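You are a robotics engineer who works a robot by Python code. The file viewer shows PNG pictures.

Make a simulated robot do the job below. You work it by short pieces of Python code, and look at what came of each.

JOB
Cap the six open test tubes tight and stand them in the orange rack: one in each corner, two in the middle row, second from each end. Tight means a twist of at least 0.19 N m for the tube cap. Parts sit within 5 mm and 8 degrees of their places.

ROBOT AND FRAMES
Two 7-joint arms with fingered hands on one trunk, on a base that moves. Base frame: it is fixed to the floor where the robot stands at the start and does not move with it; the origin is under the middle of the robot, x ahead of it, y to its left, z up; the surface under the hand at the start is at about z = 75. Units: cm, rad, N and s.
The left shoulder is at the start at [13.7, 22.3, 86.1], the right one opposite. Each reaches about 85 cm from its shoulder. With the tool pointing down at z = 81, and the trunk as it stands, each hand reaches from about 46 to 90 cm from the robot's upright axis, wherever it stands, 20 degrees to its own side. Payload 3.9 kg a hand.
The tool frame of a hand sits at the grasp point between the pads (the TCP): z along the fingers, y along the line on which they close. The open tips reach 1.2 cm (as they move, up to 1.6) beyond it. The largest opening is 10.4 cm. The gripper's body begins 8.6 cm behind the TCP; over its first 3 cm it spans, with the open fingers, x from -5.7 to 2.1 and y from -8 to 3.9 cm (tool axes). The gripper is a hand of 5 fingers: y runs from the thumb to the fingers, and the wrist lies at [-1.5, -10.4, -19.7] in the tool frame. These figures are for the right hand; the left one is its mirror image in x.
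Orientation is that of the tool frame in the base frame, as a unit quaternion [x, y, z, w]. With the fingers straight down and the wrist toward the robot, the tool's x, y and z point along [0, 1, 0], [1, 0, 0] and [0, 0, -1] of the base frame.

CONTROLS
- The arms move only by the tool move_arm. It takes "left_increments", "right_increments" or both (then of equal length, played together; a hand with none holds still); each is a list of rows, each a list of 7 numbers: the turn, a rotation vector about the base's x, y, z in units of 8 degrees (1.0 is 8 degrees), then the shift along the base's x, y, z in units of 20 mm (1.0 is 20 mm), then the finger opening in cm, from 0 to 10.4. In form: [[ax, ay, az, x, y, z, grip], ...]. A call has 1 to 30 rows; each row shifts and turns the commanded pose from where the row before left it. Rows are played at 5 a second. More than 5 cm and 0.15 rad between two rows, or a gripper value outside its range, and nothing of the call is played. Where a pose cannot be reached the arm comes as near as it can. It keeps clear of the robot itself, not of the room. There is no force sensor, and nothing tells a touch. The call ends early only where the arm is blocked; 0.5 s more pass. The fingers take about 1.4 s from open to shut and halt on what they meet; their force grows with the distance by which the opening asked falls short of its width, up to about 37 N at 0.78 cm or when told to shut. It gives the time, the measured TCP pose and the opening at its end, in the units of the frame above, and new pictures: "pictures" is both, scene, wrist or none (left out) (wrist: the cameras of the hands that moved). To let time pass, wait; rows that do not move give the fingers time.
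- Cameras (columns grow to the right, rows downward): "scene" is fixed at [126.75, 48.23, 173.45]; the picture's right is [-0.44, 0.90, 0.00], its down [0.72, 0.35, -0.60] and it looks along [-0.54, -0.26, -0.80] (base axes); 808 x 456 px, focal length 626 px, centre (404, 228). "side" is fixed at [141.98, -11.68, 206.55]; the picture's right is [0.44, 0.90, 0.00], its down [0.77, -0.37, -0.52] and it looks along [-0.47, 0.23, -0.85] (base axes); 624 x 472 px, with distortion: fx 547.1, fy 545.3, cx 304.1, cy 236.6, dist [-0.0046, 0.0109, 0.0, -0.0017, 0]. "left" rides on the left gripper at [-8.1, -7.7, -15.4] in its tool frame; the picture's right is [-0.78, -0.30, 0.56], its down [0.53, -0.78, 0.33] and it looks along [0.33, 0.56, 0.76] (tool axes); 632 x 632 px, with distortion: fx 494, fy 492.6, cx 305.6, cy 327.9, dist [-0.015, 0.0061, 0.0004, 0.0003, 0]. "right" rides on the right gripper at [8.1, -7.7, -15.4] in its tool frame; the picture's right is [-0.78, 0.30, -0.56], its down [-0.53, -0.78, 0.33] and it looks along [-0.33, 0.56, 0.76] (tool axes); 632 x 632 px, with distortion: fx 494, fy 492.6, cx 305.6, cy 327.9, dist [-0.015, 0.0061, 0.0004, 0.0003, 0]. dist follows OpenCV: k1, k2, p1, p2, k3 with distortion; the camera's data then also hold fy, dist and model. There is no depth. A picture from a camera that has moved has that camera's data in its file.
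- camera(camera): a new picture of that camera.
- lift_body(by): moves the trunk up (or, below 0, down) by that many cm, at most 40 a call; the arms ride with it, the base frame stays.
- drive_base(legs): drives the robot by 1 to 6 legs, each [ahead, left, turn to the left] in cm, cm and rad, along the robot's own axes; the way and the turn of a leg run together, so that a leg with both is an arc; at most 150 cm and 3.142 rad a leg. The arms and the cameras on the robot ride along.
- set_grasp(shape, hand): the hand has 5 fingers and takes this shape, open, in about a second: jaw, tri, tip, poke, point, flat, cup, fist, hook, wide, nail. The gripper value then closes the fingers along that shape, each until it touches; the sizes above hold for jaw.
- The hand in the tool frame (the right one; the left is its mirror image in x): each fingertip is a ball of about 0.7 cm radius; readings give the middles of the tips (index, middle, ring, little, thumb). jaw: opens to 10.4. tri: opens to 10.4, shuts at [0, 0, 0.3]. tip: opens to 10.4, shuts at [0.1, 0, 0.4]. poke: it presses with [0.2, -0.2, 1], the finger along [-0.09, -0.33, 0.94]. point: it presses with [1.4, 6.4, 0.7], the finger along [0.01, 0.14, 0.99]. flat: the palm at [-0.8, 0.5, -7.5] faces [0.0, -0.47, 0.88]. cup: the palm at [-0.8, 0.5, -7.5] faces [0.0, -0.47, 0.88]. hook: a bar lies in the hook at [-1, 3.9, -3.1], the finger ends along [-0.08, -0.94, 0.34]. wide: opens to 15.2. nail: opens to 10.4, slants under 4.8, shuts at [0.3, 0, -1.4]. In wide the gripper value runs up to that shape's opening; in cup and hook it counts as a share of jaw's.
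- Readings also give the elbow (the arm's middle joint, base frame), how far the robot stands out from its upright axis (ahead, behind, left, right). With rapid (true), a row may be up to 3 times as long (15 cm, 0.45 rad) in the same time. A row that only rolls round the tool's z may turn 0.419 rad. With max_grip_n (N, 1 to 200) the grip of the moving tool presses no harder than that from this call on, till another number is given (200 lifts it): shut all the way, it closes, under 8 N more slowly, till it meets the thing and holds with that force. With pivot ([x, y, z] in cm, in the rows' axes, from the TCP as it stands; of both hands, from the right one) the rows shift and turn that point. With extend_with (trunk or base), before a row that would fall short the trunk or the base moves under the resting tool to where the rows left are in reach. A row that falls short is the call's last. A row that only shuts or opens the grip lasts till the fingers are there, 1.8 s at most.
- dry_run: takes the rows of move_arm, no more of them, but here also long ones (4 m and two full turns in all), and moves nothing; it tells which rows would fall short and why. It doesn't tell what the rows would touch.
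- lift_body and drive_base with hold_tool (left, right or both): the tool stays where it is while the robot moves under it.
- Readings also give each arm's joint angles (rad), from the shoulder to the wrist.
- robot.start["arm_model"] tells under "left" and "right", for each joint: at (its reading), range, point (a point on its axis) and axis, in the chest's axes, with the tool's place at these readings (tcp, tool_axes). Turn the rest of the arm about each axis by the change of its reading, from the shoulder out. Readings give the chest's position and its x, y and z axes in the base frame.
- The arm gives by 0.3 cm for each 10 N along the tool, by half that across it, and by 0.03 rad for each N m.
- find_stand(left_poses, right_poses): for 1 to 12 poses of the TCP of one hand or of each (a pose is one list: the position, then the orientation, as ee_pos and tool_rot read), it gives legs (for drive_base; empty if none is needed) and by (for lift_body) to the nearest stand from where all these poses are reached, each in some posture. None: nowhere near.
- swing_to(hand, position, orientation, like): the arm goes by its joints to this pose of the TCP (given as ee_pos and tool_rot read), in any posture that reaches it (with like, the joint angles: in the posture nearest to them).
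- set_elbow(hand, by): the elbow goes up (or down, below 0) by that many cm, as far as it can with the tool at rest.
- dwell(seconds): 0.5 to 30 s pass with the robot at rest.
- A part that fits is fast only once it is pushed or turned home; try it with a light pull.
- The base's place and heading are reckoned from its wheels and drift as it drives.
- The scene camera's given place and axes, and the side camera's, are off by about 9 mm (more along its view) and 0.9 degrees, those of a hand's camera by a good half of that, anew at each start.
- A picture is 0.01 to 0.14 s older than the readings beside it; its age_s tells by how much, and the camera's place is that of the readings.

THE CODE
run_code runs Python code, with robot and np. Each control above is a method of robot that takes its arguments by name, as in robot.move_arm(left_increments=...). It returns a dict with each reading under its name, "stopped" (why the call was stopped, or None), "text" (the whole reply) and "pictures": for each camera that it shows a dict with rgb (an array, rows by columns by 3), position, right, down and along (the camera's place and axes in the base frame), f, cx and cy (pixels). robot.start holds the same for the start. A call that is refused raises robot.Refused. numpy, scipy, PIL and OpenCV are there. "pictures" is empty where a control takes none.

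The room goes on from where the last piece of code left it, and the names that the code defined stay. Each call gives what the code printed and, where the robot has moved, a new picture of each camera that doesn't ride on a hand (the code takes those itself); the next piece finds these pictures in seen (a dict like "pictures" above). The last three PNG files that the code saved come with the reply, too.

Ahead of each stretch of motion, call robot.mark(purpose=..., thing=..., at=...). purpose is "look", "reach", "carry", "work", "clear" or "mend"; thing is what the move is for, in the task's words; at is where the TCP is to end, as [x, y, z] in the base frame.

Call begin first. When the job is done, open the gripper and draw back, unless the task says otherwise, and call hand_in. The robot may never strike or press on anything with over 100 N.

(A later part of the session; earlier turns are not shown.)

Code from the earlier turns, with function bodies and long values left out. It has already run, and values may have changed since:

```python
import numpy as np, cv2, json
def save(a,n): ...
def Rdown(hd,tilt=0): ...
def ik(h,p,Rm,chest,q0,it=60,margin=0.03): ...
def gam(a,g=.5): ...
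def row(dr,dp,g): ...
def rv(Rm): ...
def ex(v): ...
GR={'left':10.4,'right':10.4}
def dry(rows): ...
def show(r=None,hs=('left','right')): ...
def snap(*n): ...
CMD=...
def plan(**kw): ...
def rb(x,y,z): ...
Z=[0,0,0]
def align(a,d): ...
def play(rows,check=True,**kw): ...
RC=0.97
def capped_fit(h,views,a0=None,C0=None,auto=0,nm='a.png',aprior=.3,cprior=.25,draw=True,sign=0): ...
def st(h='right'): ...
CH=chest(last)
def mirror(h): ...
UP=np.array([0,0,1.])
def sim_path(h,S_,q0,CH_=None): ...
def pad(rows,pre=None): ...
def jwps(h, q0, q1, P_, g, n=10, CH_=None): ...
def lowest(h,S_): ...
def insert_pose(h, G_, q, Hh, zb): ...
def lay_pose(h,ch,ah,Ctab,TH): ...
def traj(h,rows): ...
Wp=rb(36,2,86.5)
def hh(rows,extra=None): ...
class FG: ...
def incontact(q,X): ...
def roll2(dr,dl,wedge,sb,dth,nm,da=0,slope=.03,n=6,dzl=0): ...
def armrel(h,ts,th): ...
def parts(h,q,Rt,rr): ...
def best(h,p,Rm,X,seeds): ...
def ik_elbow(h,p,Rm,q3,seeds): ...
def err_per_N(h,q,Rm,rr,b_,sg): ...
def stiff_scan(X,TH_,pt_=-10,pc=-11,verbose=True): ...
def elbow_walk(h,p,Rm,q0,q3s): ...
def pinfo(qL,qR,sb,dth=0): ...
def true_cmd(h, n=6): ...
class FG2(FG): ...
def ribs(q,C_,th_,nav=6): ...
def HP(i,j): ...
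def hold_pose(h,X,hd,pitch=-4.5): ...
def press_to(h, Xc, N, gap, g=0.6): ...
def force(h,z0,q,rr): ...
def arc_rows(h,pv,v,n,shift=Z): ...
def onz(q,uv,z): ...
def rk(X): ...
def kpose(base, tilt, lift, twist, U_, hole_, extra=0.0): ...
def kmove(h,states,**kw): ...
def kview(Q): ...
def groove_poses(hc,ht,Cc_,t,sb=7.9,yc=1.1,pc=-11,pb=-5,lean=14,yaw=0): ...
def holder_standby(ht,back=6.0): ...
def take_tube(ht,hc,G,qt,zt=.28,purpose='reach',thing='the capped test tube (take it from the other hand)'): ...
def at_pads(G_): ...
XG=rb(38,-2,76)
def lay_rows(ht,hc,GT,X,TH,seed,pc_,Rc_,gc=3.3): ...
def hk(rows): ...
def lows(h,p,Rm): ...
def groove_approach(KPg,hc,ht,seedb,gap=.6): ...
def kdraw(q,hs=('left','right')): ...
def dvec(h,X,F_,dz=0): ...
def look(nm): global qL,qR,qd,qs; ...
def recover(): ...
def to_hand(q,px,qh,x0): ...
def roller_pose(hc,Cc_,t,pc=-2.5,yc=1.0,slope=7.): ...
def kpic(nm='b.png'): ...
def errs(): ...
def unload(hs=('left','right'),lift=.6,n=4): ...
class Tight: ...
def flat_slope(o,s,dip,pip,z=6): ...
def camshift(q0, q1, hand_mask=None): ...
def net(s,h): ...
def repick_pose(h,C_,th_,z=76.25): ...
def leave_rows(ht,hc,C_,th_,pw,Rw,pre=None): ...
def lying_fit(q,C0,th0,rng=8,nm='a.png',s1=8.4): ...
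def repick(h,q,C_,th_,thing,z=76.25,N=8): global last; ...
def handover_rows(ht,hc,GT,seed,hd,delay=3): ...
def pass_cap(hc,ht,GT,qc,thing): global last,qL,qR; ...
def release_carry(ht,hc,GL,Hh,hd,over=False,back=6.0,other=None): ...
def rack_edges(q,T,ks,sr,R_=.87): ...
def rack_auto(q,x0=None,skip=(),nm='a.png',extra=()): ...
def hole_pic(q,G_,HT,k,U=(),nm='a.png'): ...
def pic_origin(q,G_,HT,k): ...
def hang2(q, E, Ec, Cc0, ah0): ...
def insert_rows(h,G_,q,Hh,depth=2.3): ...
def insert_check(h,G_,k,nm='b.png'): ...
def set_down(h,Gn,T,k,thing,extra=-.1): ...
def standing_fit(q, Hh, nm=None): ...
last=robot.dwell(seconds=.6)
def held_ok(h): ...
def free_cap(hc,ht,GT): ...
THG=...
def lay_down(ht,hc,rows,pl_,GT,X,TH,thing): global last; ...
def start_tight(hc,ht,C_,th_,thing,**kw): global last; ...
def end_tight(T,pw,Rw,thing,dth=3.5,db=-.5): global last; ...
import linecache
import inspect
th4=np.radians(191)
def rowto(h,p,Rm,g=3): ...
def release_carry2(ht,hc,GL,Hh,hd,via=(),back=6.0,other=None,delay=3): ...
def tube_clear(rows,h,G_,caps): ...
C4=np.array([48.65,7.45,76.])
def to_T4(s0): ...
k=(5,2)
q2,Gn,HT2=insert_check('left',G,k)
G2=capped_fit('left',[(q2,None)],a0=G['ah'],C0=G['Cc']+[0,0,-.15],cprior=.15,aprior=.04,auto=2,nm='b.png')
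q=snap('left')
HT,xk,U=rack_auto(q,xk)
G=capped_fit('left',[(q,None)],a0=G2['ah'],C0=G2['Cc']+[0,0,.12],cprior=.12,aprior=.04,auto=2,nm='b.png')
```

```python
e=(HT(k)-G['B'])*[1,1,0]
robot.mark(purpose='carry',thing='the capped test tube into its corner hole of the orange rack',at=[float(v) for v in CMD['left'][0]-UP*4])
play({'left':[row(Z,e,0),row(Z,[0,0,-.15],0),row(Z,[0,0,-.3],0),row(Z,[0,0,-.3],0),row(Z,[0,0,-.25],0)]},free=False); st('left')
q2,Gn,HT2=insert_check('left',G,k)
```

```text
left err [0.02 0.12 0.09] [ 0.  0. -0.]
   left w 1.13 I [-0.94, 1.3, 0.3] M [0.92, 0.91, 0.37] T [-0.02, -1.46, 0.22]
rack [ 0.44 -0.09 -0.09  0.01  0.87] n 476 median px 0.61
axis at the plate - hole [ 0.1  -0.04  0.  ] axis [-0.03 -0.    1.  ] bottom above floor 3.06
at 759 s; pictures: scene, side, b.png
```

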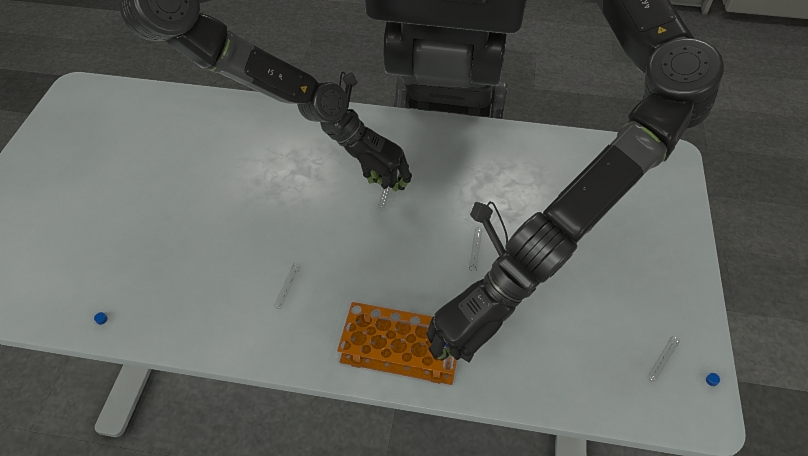

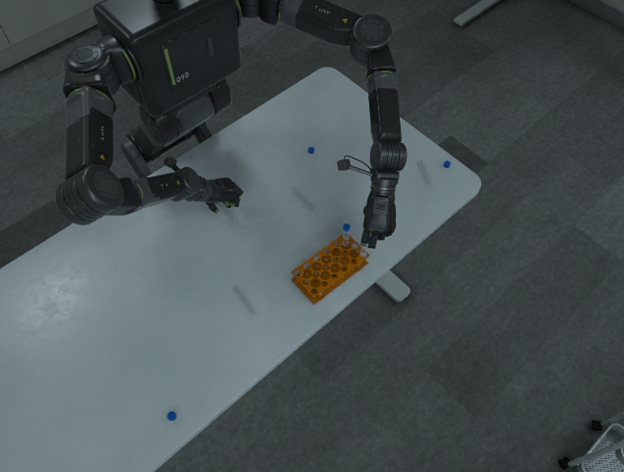

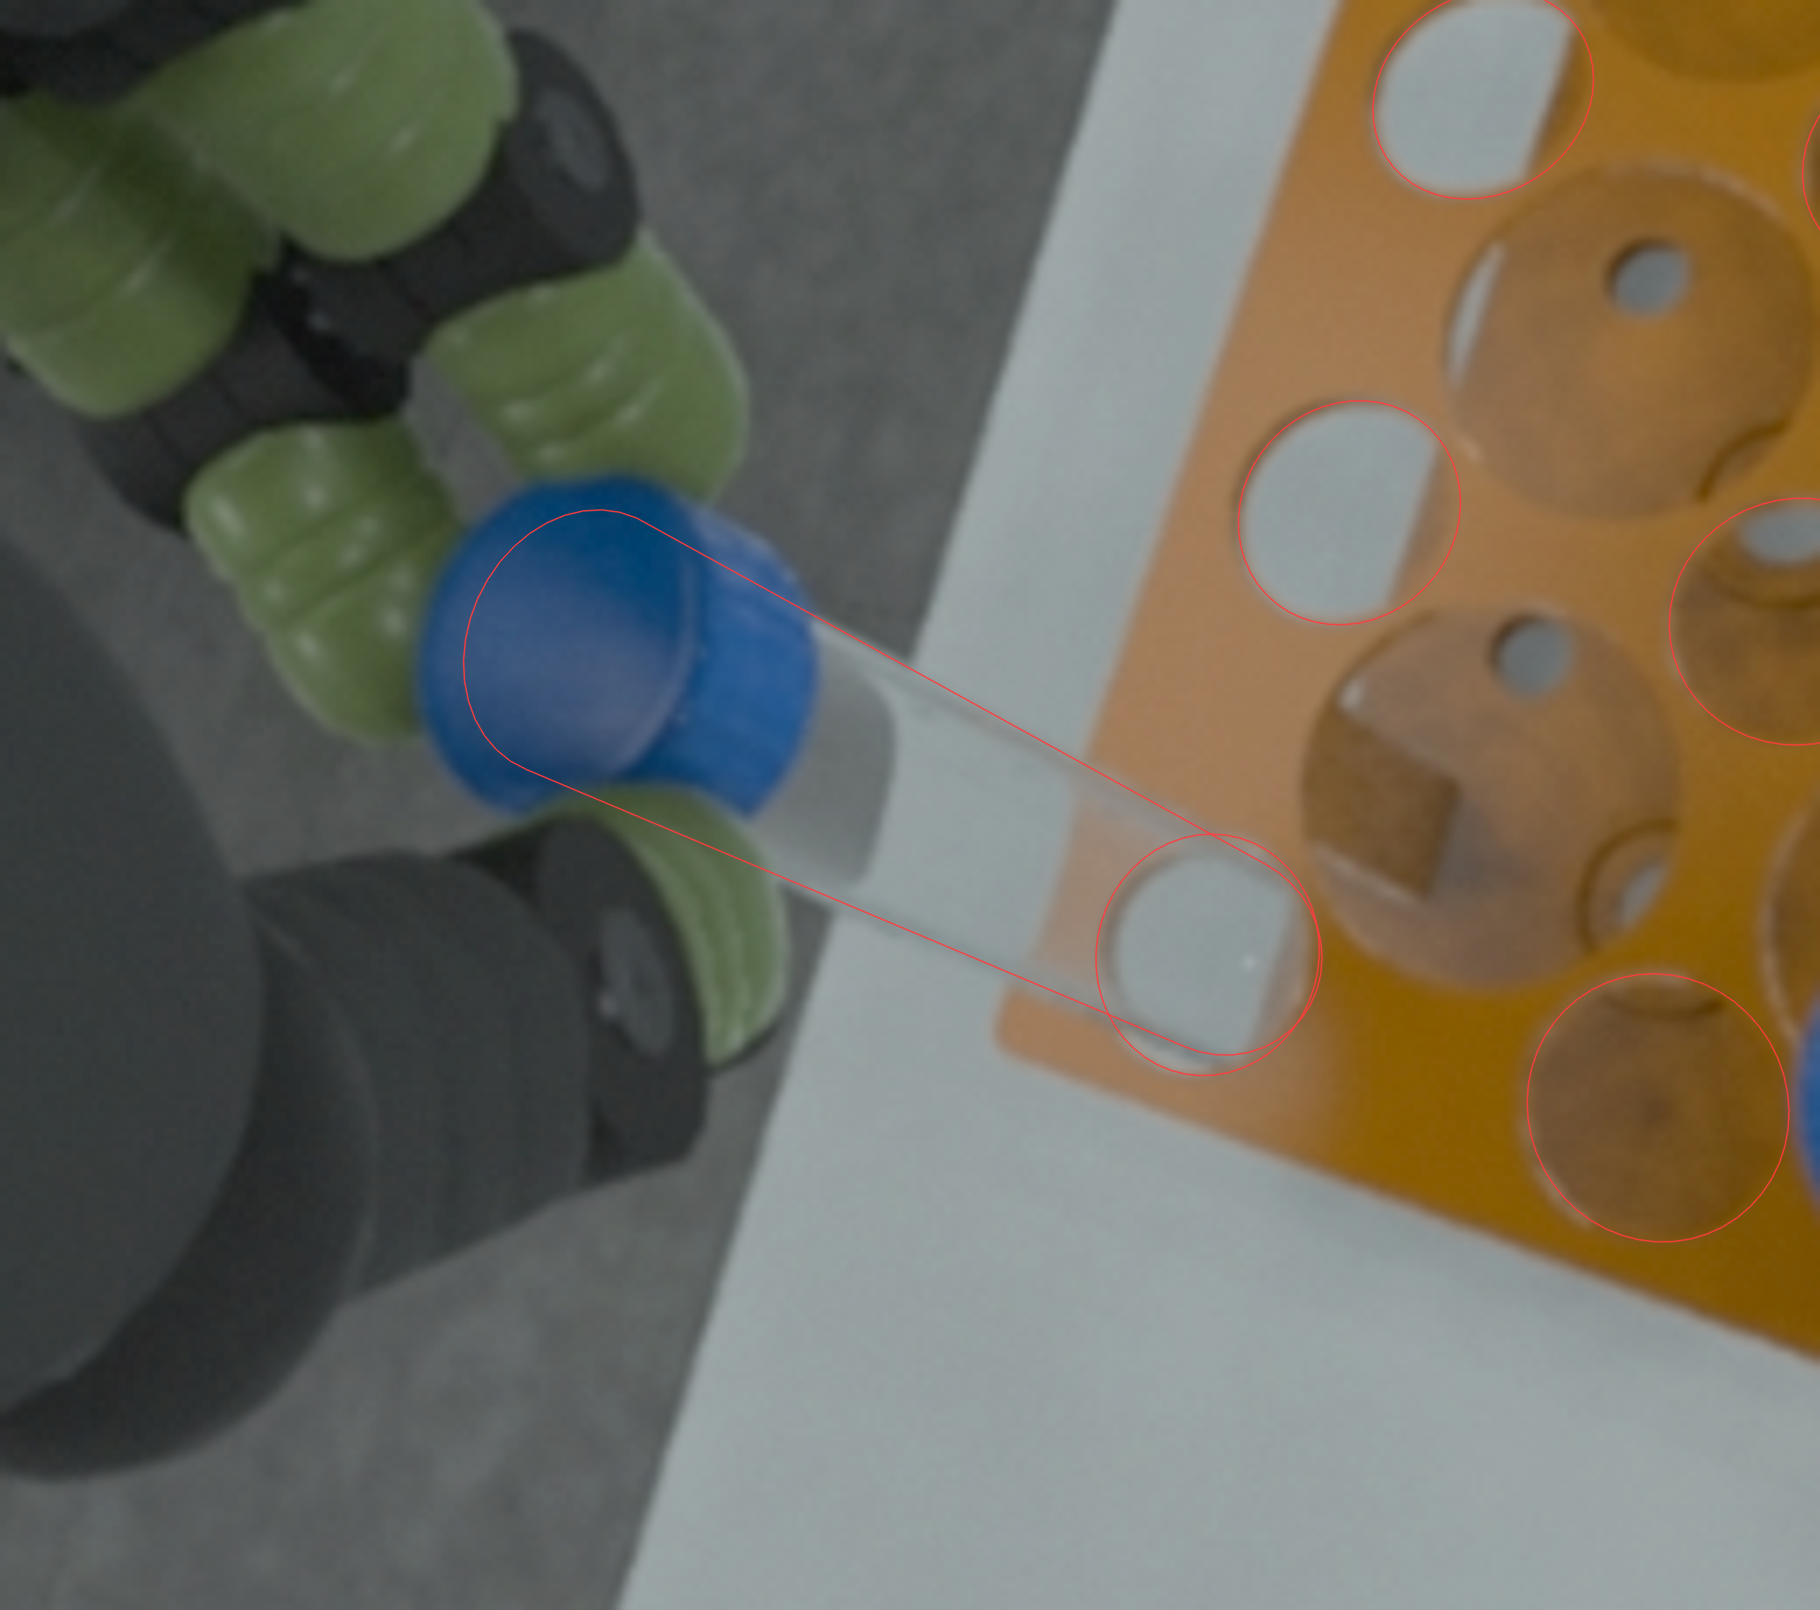

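```python
def set_down(h,Gn,T,k,thing,extra=-.1,rise=3.8):
    Hn=T(k); p,Rm=CMD[h]; dz=Gn['B'][2]-Hn[2]+4.23+extra; X=Gn['B']+Gn['a']*(Hn[2]-Gn['B'][2])/Gn['a'][2]
    v=rv(align(Gn['a'],UP*1.))*.8; arm=Rm@Gn['Bh']+(X-Gn['B']); e=(Hn-X)*[.7,.7,0]+(arm-ex(v)@arm)*[1,1,0]
    play({h:[row(v*g,e*g-UP*dz*f,0) for f,g in((.2,.35),(.27,.35),(.27,.2),(.17,.1),(.09,0))]},free=False); st(h)
    robot.mark(purpose='clear',thing=thing,at=[float(v) for v in CMD[h][0]+UP*rise])
    play({h:[row(Z,Z,3.2)]},free=False)
    play({h:[row(Z,UP*rise*f,3.2) for f in(.2,.38,.42)]},free=False)
set_down('left',Gn,HT2,k,'let go of the capped test tube in the rack')
q=snap('left'); HT,xk,U=rack_auto(q,xk)
S3=standing_fit(q,HT((5,2))); S1=standing_fit(q,HT((5,0)))
save(gam(q['rgb'],.7) if 'gam' in globals() else q['rgb'],'a.png')
qr=snap('right'); C4,th4=lying_fit(qr,C4,th4,nm='b.png'); print(C4,np.degrees(th4))
```

```text
left err [0.09 0.06 0.07] [ 0. -0.  0.]
   left w 1.14 I [-0.76, 1.38, 0.38] M [0.9, 0.84, 0.3] T [-0.02, -1.46, 0.22]
   left err [0.04 0.05 0.13] [-0. -0.  0.]
   left err [-0.11 -0.03 -0.06] [ 0. -0.  0.]
rack [ 0.47 -0.18 -0.16  0.01  0.87] n 481 median px 0.67
cap [85.52 35.5  84.79] tilt 1.4 cap - hole [ 0.13 -0.05  5.21] cost 1.0/74
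cap [78.67 33.73 84.8 ] tilt 2.4 cap - hole [-0.1  -0.24  5.21] cost 2.6/88
cap [49.02  7.62 76.09] th 193.4
[49.02  7.62 76.09] 193.4
at 763 s; pictures: scene, side, a.png, b.png
```

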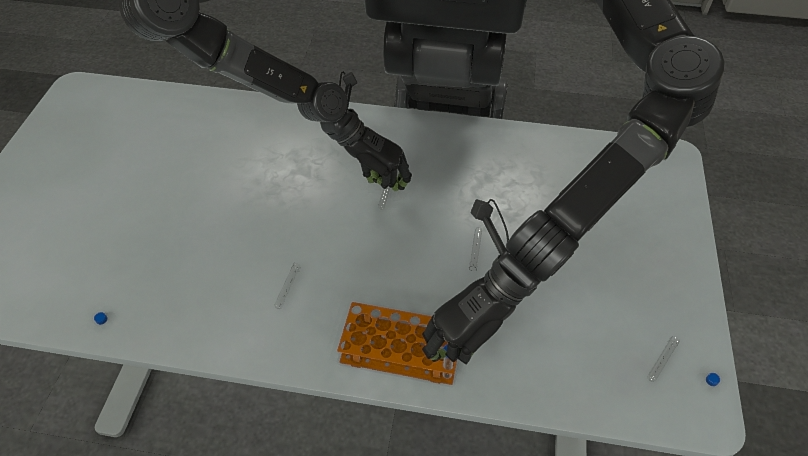

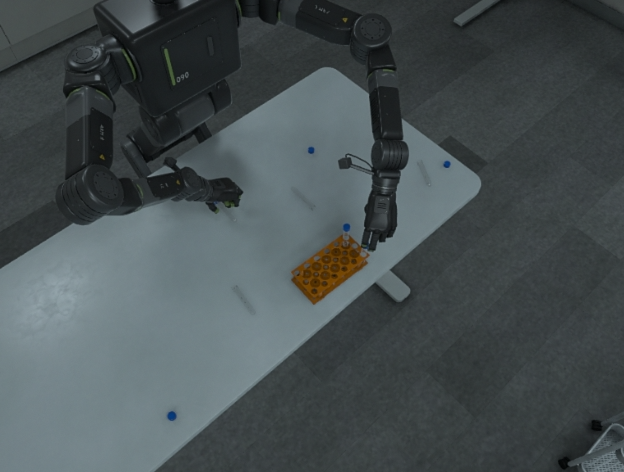

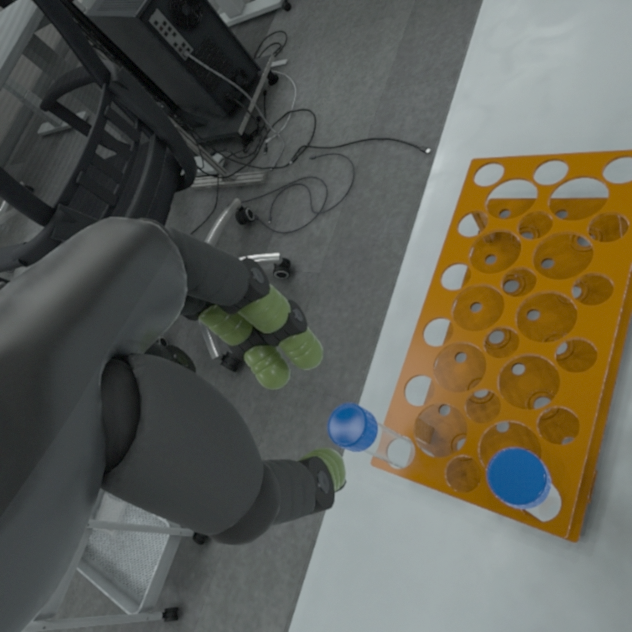

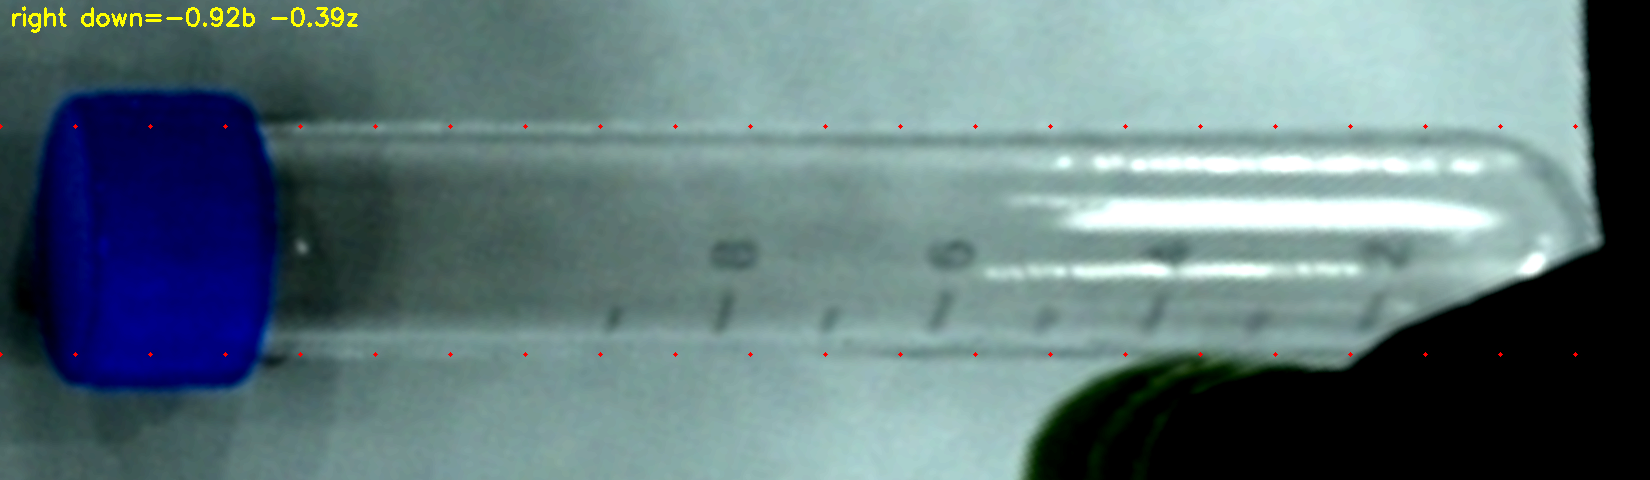

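```python
def repick(h,q,C_,th_,thing,z=76.25,N=8,to=None):
    global last
    pg,Rg=repick_pose(h,C_,th_,z); p,Rm=CMD[h]; pg=pg-(q['tool'][0]-p)*[1,1,0]+Rg[:,1]*.05; d=pg-p; v=rv(Rg@Rm.T); g0=GR[h]
    robot.mark(purpose='reach',thing=thing,at=[float(x) for x in pg])
    play({h:[row(v*fx,d*[fx,fx,fz],min(g,g0)) for fx,fz,g in((.3,.05,8),(.35,.15,5.5),(.25,.25,3.6),(.1,.25,3.2),(0,.2,3.2),(0,.1,3.2))]},free=False)
    play({h:[row(Z,Z,0)]},free=False,max_grip_n=N); last=robot.dwell(seconds=.6)
    robot.mark(purpose='carry',thing=thing,at=[float(x) for x in (Wp if to is None else to)])
    play({h:[row(Z,[0,0,z_],0) for z_ in(.3,.6,.8,.8)]}); st(h); q=snap(h); sx=mirror(h)[0]
    G_=capped_fit(h,[(q,None)],a0=[-sx,0,0],C0=[5*sx,-.2,.2],cprior=.25,aprior=.04,auto=2); print(at_pads(G_)); return G_
GT=repick('right',qr,C4,th4,'the capped test tube near the body (to tighten its cap)',to=XG)
print(held_ok('right')); show()
```

```text
right err [-0.03 -0.02 -0.05] [-0. -0. -0.]
   right err [-0.02 -0.01 -0.02] [-0. -0. -0.]
   right err [0.11 0.09 0.03] [-0. -0. -0.]
   right w 1.13 I [0.85, 1.04, 0.45] M [-0.81, 0.99, 0.44] T [0.04, -1.47, 0.27]
cap in hand [5.01 0.1  0.08] axis in hand [-1.   -0.04  0.04] sd [0.04 0.09 0.17 0.01 0.01] 
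  C [48.91  7.85 78.68] a [-0.98 -0.19  0.04] (87.7 deg off vertical) bottom [58.13  9.6  78.31] off [0.18] cost 6.7/90
[ 0.   -0.11  0.28]
pad gap 2.49
True
t 767.8 stopped None chest [27.28, 9.74, 121.51]
left [85.31 35.82 88.88] x [ 0.55  0.84 -0.05] z [-0.   -0.05 -1.  ] hd -33.1 w 3.3 
   q [1.47, 0.49, -1.812, 1.15, 1.848, -0.609, -0.318] elb [49.73, 53.19, 117.72] 
   tips [[-0.92, 2.3, 0.34], [0.74, 2.31, 0.39], [2.44, -0.72, -5.47], [3.67, -0.79, -6.2], [-0.04, -2.43, 0.34]]
right [53.81  8.89 78.78] x [-0.97 -0.23 -0.  ] z [ 0. -0. -1.] hd 103.2 w 1.13 
   q [1.59, 0.567, -2.552, 2.192, 0.049, -0.312, 1.087] elb [68.24, -19.43, 119.67] 
   tips [[0.85, 1.04, 0.45], [-0.81, 0.99, 0.44], [-2.48, -0.58, -6.57], [-3.75, -0.52, -7.1], [0.04, -1.47, 0.27]]
at 768 s; pictures: scene, side, a.png
```

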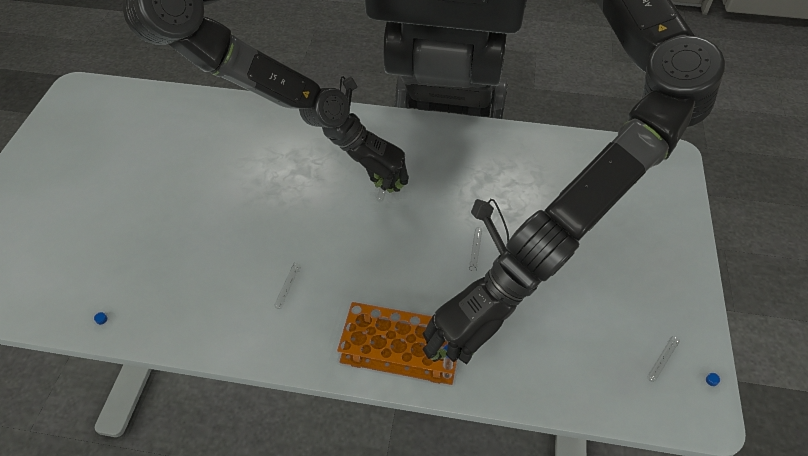

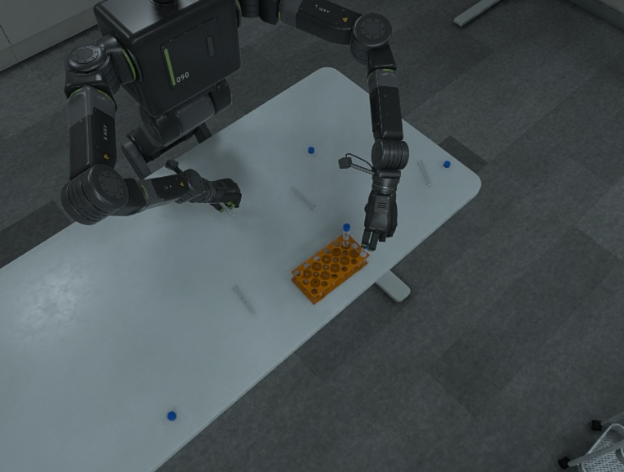

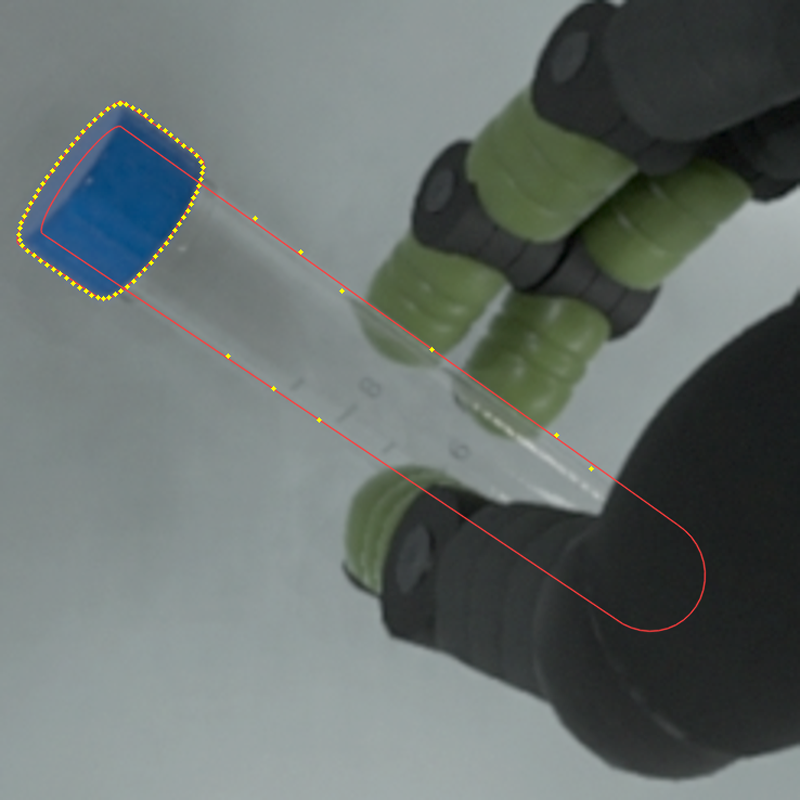

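```python
def lay_rows(ht,hc,GT,X,TH,seed,pc_,Rc_,gc=3.3,zmid=84.5,via=(),pre=2):
    pl_,Rl_=lay_pose(ht,GT['Cc'],-GT['ah'],X,TH); p,Rm=CMD[ht]; q0=np.array(last[ht+'_joint angles'])
    q1,ok=ik(ht,pl_+UP*3,Rl_,CH,seed,it=100); print(np.round(q1,2),ok)
    W=jwps(ht,q0,q1,[p,np.r_[(p[:2]+pl_[:2])/2,zmid],pl_+UP*3],0)
    r1,S1=plan(v=2.6,w=.12,**{ht:[w[:3] for w in W[:-1]]+[(pl_+UP*3,Rl_,0),(pl_+UP*.7,Rl_,0)]})
    Rc0=CMD[hc][1]; r2,S2=plan(**{hc:[(np.array(v,float),ex(rv(Rc_@Rc0.T)*(i+1)/(len(via)+1))@Rc0,gc) for i,v in enumerate(via)]+[(pc_,Rc_,gc)]})
    rows=pad({**r1,**r2},{ht:pre}); low=[min((p_+R_@GT['Cc'])[2]-RC,(p_+R_@GT['Bh'])[2]-.75) for p_,R_ in traj(ht,rows)]
    print(len(r1[ht]),len(r2[hc]),dry(rows),hh(rows),'tube low',np.round(low,1),'hand low',lowest(ht,S1[ht][:-3]),np.round(sim_path(ht,S1[ht],q0)[-1],2),np.round(sim_path(hc,S2[hc],last[hc+'_joint angles'])[-1],2)); return rows,pl_,Rl_
rows,pl_,Rl_=lay_rows('right','left',GT,XG,THG,[1.2,.55,-2.,1.95,.3,-1.1,1.9],rb(37,14.5,87),Rdown(THG-np.pi/2),zmid=80.2,via=[(76,35,90)],pre=0)
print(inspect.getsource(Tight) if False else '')
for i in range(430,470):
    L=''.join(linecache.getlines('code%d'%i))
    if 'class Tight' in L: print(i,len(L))
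```

```text
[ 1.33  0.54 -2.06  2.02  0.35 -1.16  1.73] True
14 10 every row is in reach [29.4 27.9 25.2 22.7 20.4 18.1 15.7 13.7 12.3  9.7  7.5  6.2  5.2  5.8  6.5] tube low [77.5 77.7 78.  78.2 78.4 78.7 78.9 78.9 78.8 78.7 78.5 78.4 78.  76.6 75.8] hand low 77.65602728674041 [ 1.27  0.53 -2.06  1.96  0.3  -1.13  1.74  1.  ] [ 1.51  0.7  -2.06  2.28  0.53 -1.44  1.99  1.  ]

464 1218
at 768 s; pictures: scene, side
```

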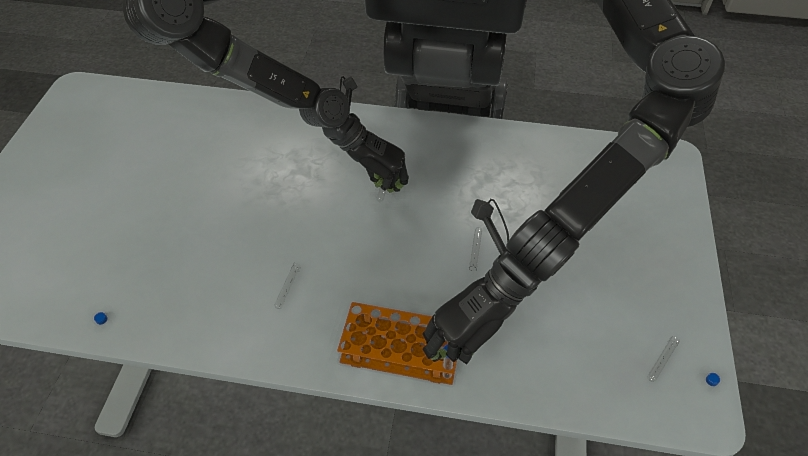

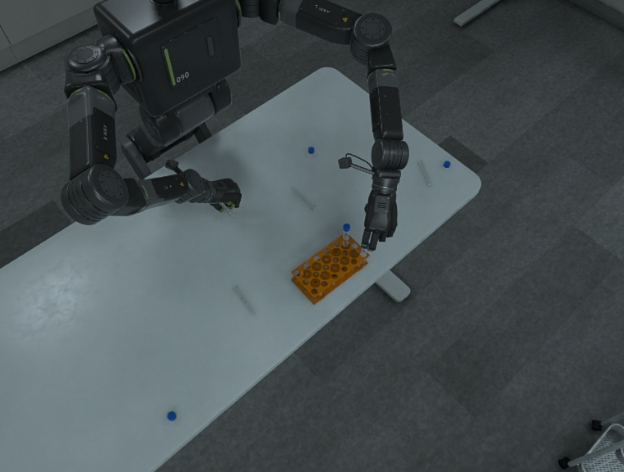

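```python
CT,thT=lay_down('right','left',rows,pl_,GT,XG,THG,'capped test tube'); show()
seenf=set()
for n_,f_ in vars(Tight).items():
    if callable(f_): 
        fn=f_.__code__.co_filename
        if fn not in seenf: seenf.add(fn)
print(seenf,Tight.__mro__)
```

```text
right err [ 0.01  0.02 -0.07] [-0. -0.  0.]
   left err [ 0.01  0.17 -0.  ] [ 0.  0. -0.]
   right w 0.94 I [0.75, 1.12, 0.46] M [-0.93, 1.04, 0.25] T [0.04, -1.47, 0.27]
   right err [-0.    0.02 -0.06] [-0. -0.  0.]
   right err [ 0.02  0.14 -0.05] [-0. -0.  0.]
cap [66.77 17.96 76.09] th 114.0
t 775.0 stopped None chest [27.34, 9.83, 121.25]
left [61.64 33.82 86.99] x [-0.42  0.91  0.  ] z [ 0.  0. -1.] hd 24.7 w 3.3 
   q [1.496, 0.698, -2.051, 2.278, 0.524, -1.445, 1.99] elb [45.03, 58.15, 118.1] 
   tips [[-0.92, 2.3, 0.34], [0.74, 2.31, 0.39], [2.44, -0.72, -5.47], [3.67, -0.79, -6.2], [-0.04, -2.43, 0.34]]
right [69.02 13.59 79.46] x [-0.46  0.89 -0.02] z [ 0.01 -0.01 -1.  ] hd 27.3 w 2.99 
   q [1.196, 0.592, -1.904, 2.018, 0.321, -1.204, 1.6] elb [66.07, -20.07, 109.81] 
   tips [[0.88, 2.33, 0.46], [-0.87, 2.37, 0.4], [-2.54, -0.71, -5.62], [-3.64, -0.81, -6.17], [0.03, -2.43, 0.36]]
{'code428'} (<class 'Tight'>, <class 'object'>)
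at 775 s; pictures: scene, side, a.png
```

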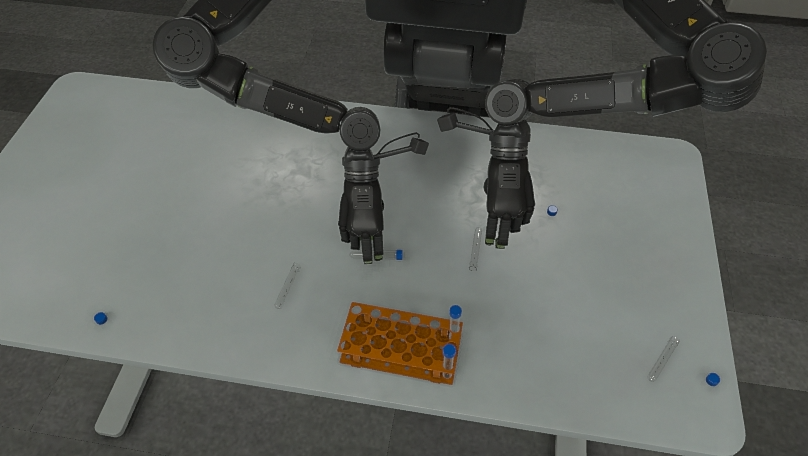

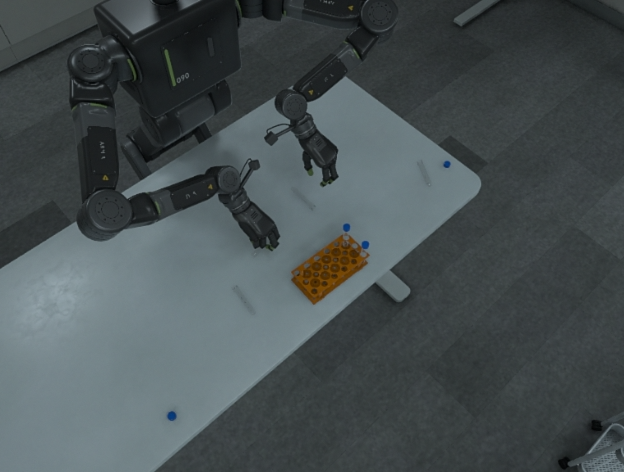

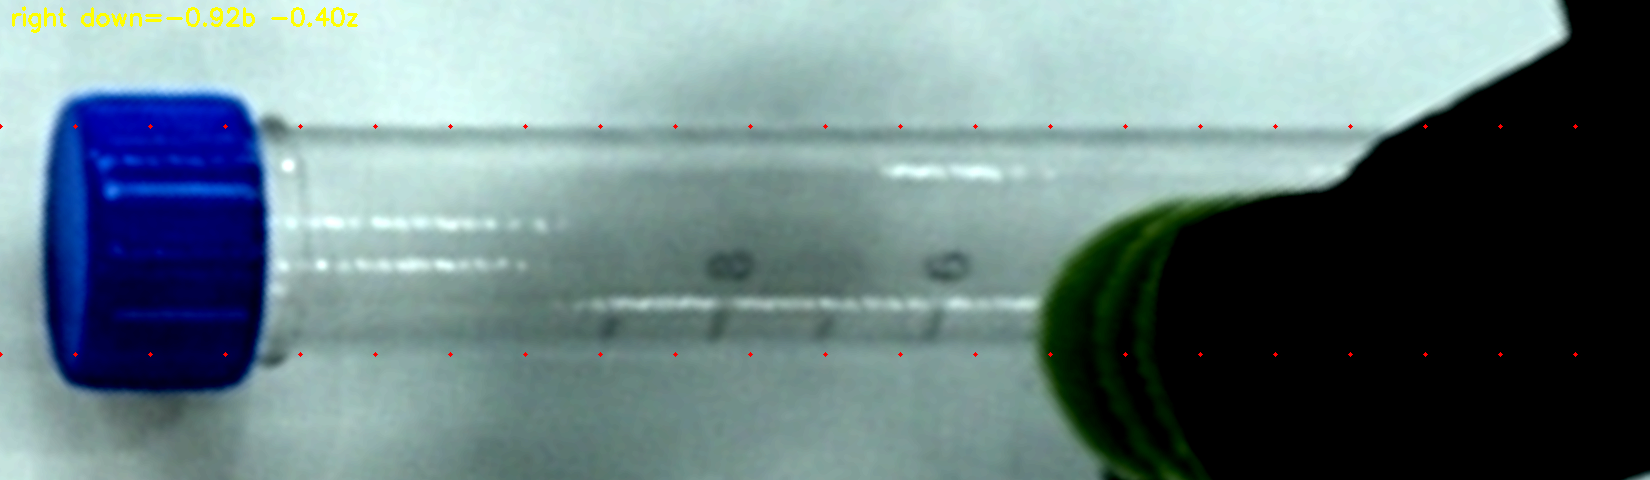

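```python
TT=start_tight('left','right',CT,thT,'capped test tube',yaw=3); print(TT.ok)
```

```text
14 every row is in reach [4.3 4.  3.7 3.6 3.9 4.3 4.8 5.2 5.  4.5 4.1 3.3 2.7 2.8 2.9]
[ 1.46  0.66 -2.38  1.58 -0.03  0.3   0.69  1.  ] [ 1.18  0.09 -2.04  1.7   0.51 -1.55  2.12  1.  ]
[4.3 5.1 6.8 8.7 9.6 9.6 9.7 9.9 9.3 8.6 8.  7.4 6.8 5.6 4.2 3.1 2.9 2.9]
   right err [ 0.04 -0.11 -0.12] [ 0.    0.01 -0.  ]
   left err [ 0.16 -0.    0.02] [-0.    0.01 -0.  ]
   left w 0.26 I [-0.81, 0.12, -5.16] M [1.04, 0.2, -4.97] T [-4.85, 4.83, -4.08]
   right w 0.26 I [0.79, 0.24, -5.21] M [-1.03, 0.23, -4.95] T [4.86, 4.84, -4.18]
cap [66.82 17.95 76.09] th 113.8
moved [-0.03  0.04 -0.  ] turned -0.2
True
at 783 s; pictures: scene, side
```

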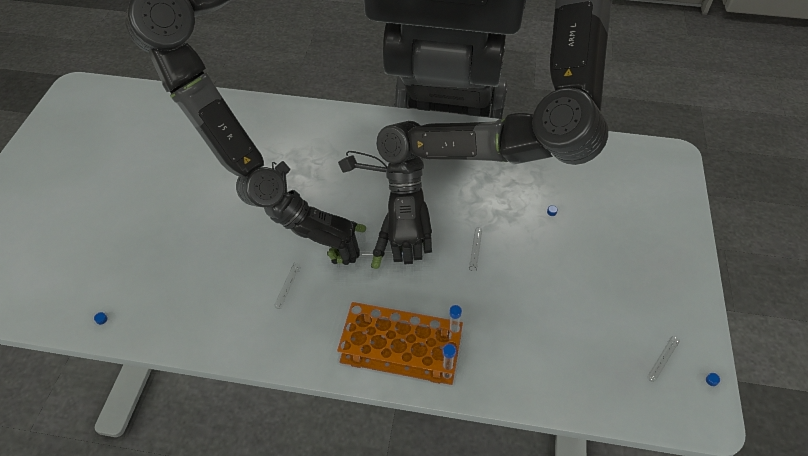

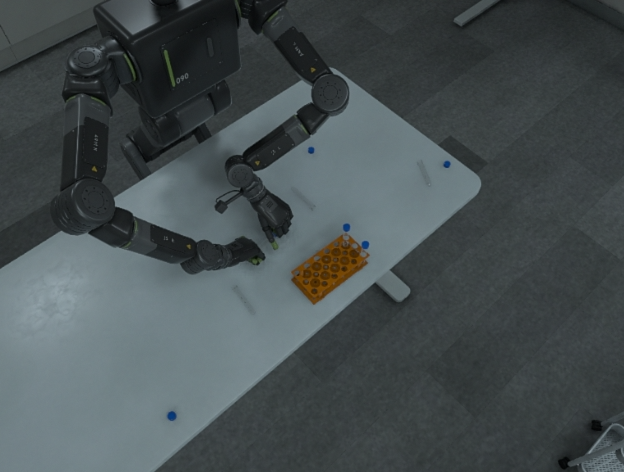

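```python
TT.press(pre=1); print(last['stopped']); TT.pics(2)
```

```text
2.9
   left err [ 0.76 -0.11  1.87] [-0.01 -0.03 -0.  ]
   right err [0.07 0.38 2.07] [ 0.05  0.02 -0.  ]
  pressed left  err [-0.44  0.65  2.03] mrad [-26. -21.  -4.] force (a,b,z) [ 2.  5. 48.] at [ 0.21  0.24 -0.22] tips [[-0.69, 0.15, -5.59], [1.04, 0.2, -4.97], [2.64, -0.11, -5.37]]
  pressed right err [0.32 0.18 2.04] mrad [ 1. 50. -3.] force (a,b,z) [ 0. -2. 50.] at [-0.06 -0.08 -0.27] tips [[0.69, 0.24, -5.16], [-0.89, 0.2, -4.99], [-2.74, -0.09, -5.3]]
None
at 785 s; pictures: scene, side, a.png, b.png
```

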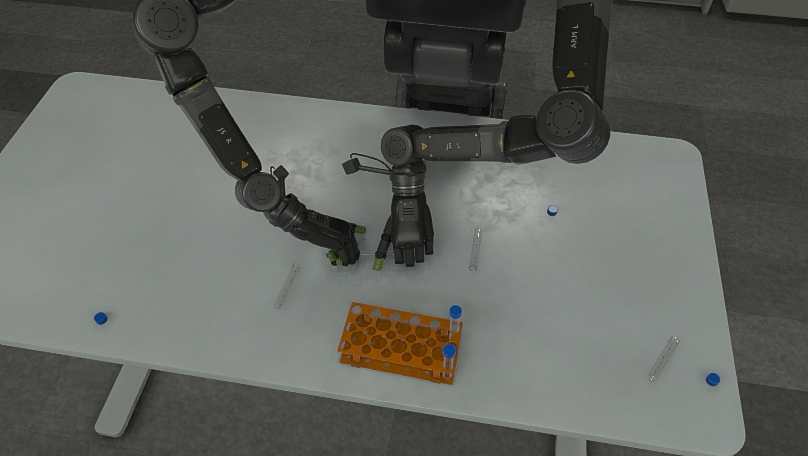

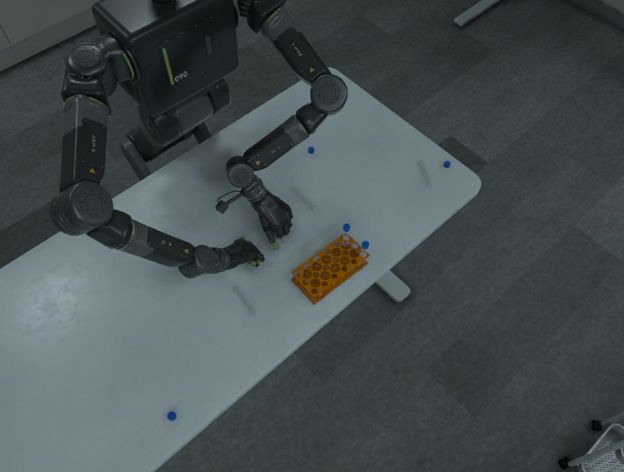

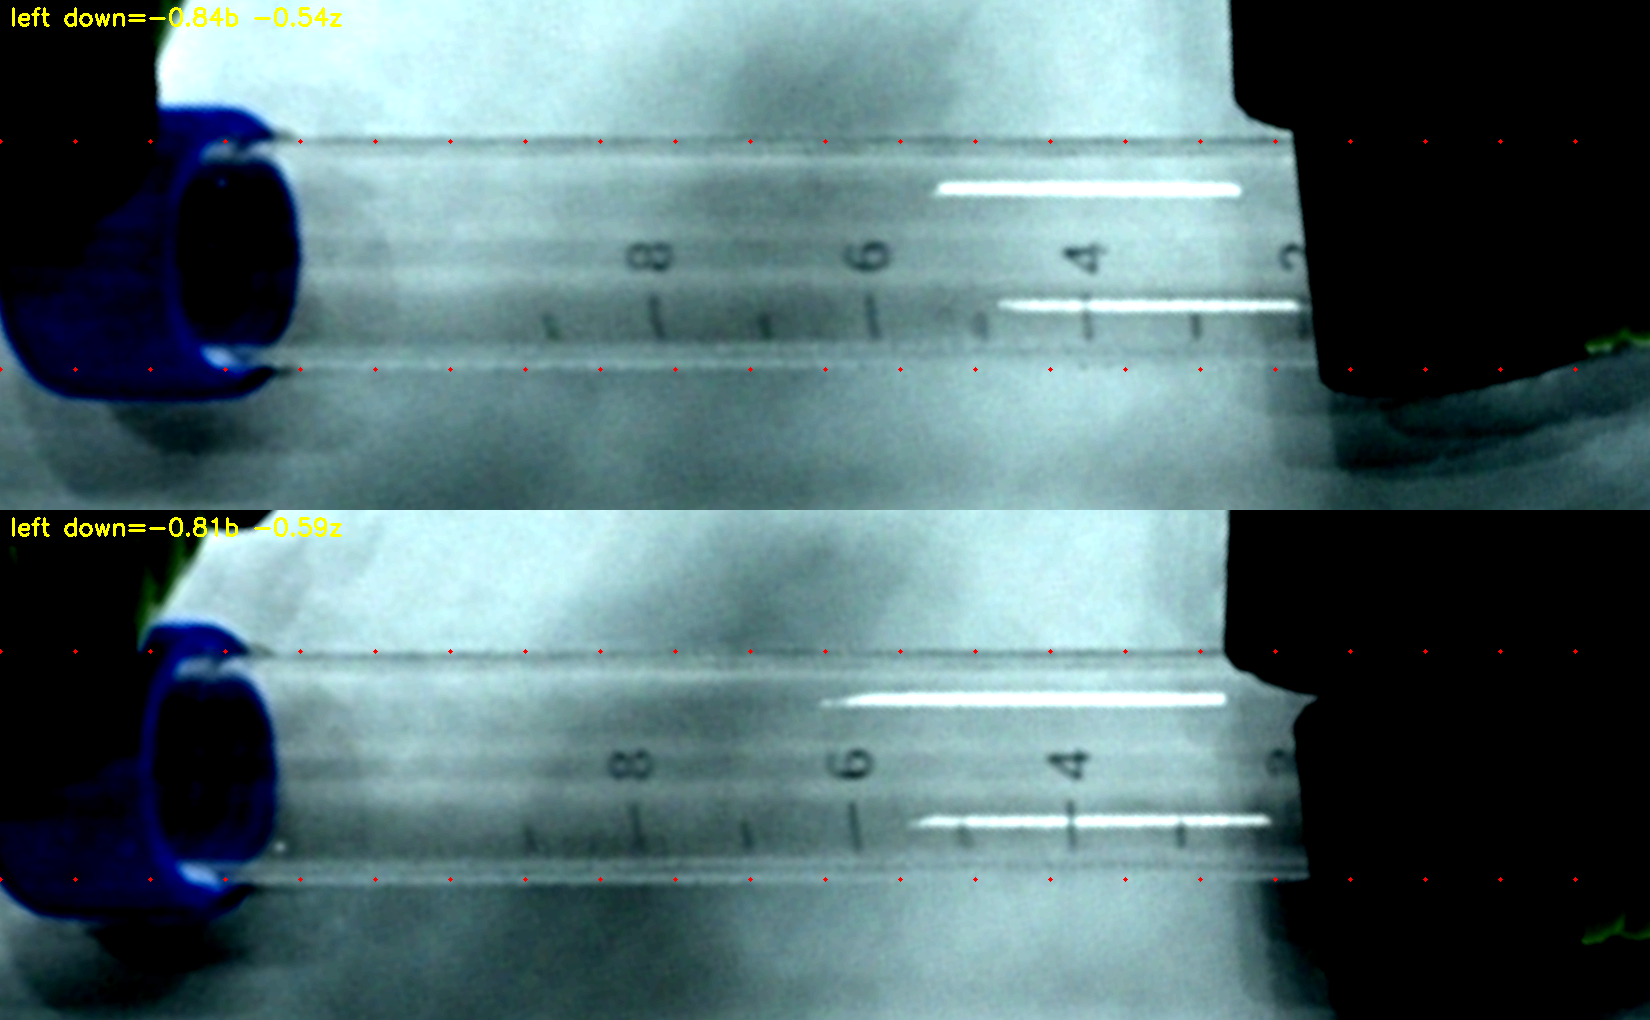

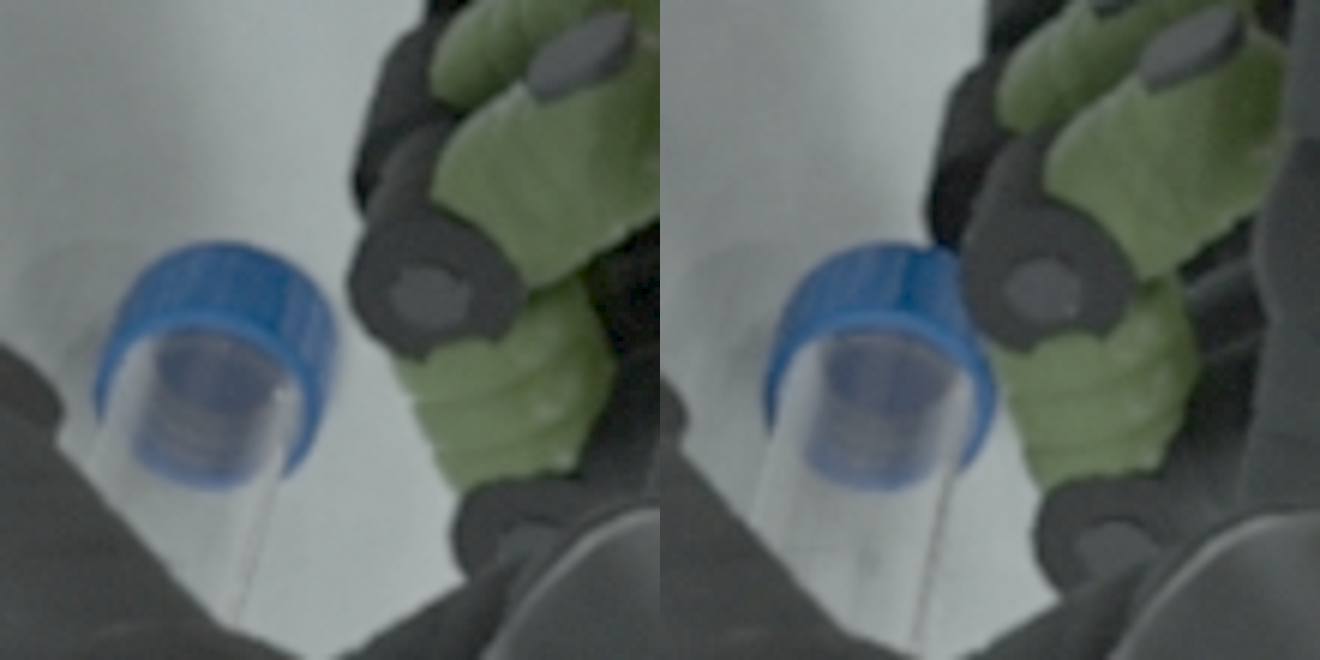

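```python
TT.roll(Fb=16,db=.2,dc=1.05,ub=.03); print(last['stopped']); TT.pics(2)
```

```text
right err [-0.71  0.26  1.96] [0.06 0.01 0.02]
   left err [1.29 0.09 2.22] [-0.01 -0.04  0.  ]
  rolled left  err [-0.46  1.22  2.27] mrad [-37. -22.   4.] force (a,b,z) [-0. 19. 52.] at [-0.01 -0.88 -0.07] tips [[-0.74, -0.01, -5.13], [1.04, 0.2, -4.97], [2.64, -0.11, -5.37]]
  rolled right err [ 0.6  -0.54  1.97] mrad [-9. 55. 19.] force (a,b,z) [  4. -21.  50.] at [ 0.18 -0.34 -0.36] tips [[0.81, 0.21, -5.34], [-1.04, 0.15, -4.97], [-2.74, -0.09, -5.3]]
None
at 787 s; pictures: scene, side, a.png, b.png
```

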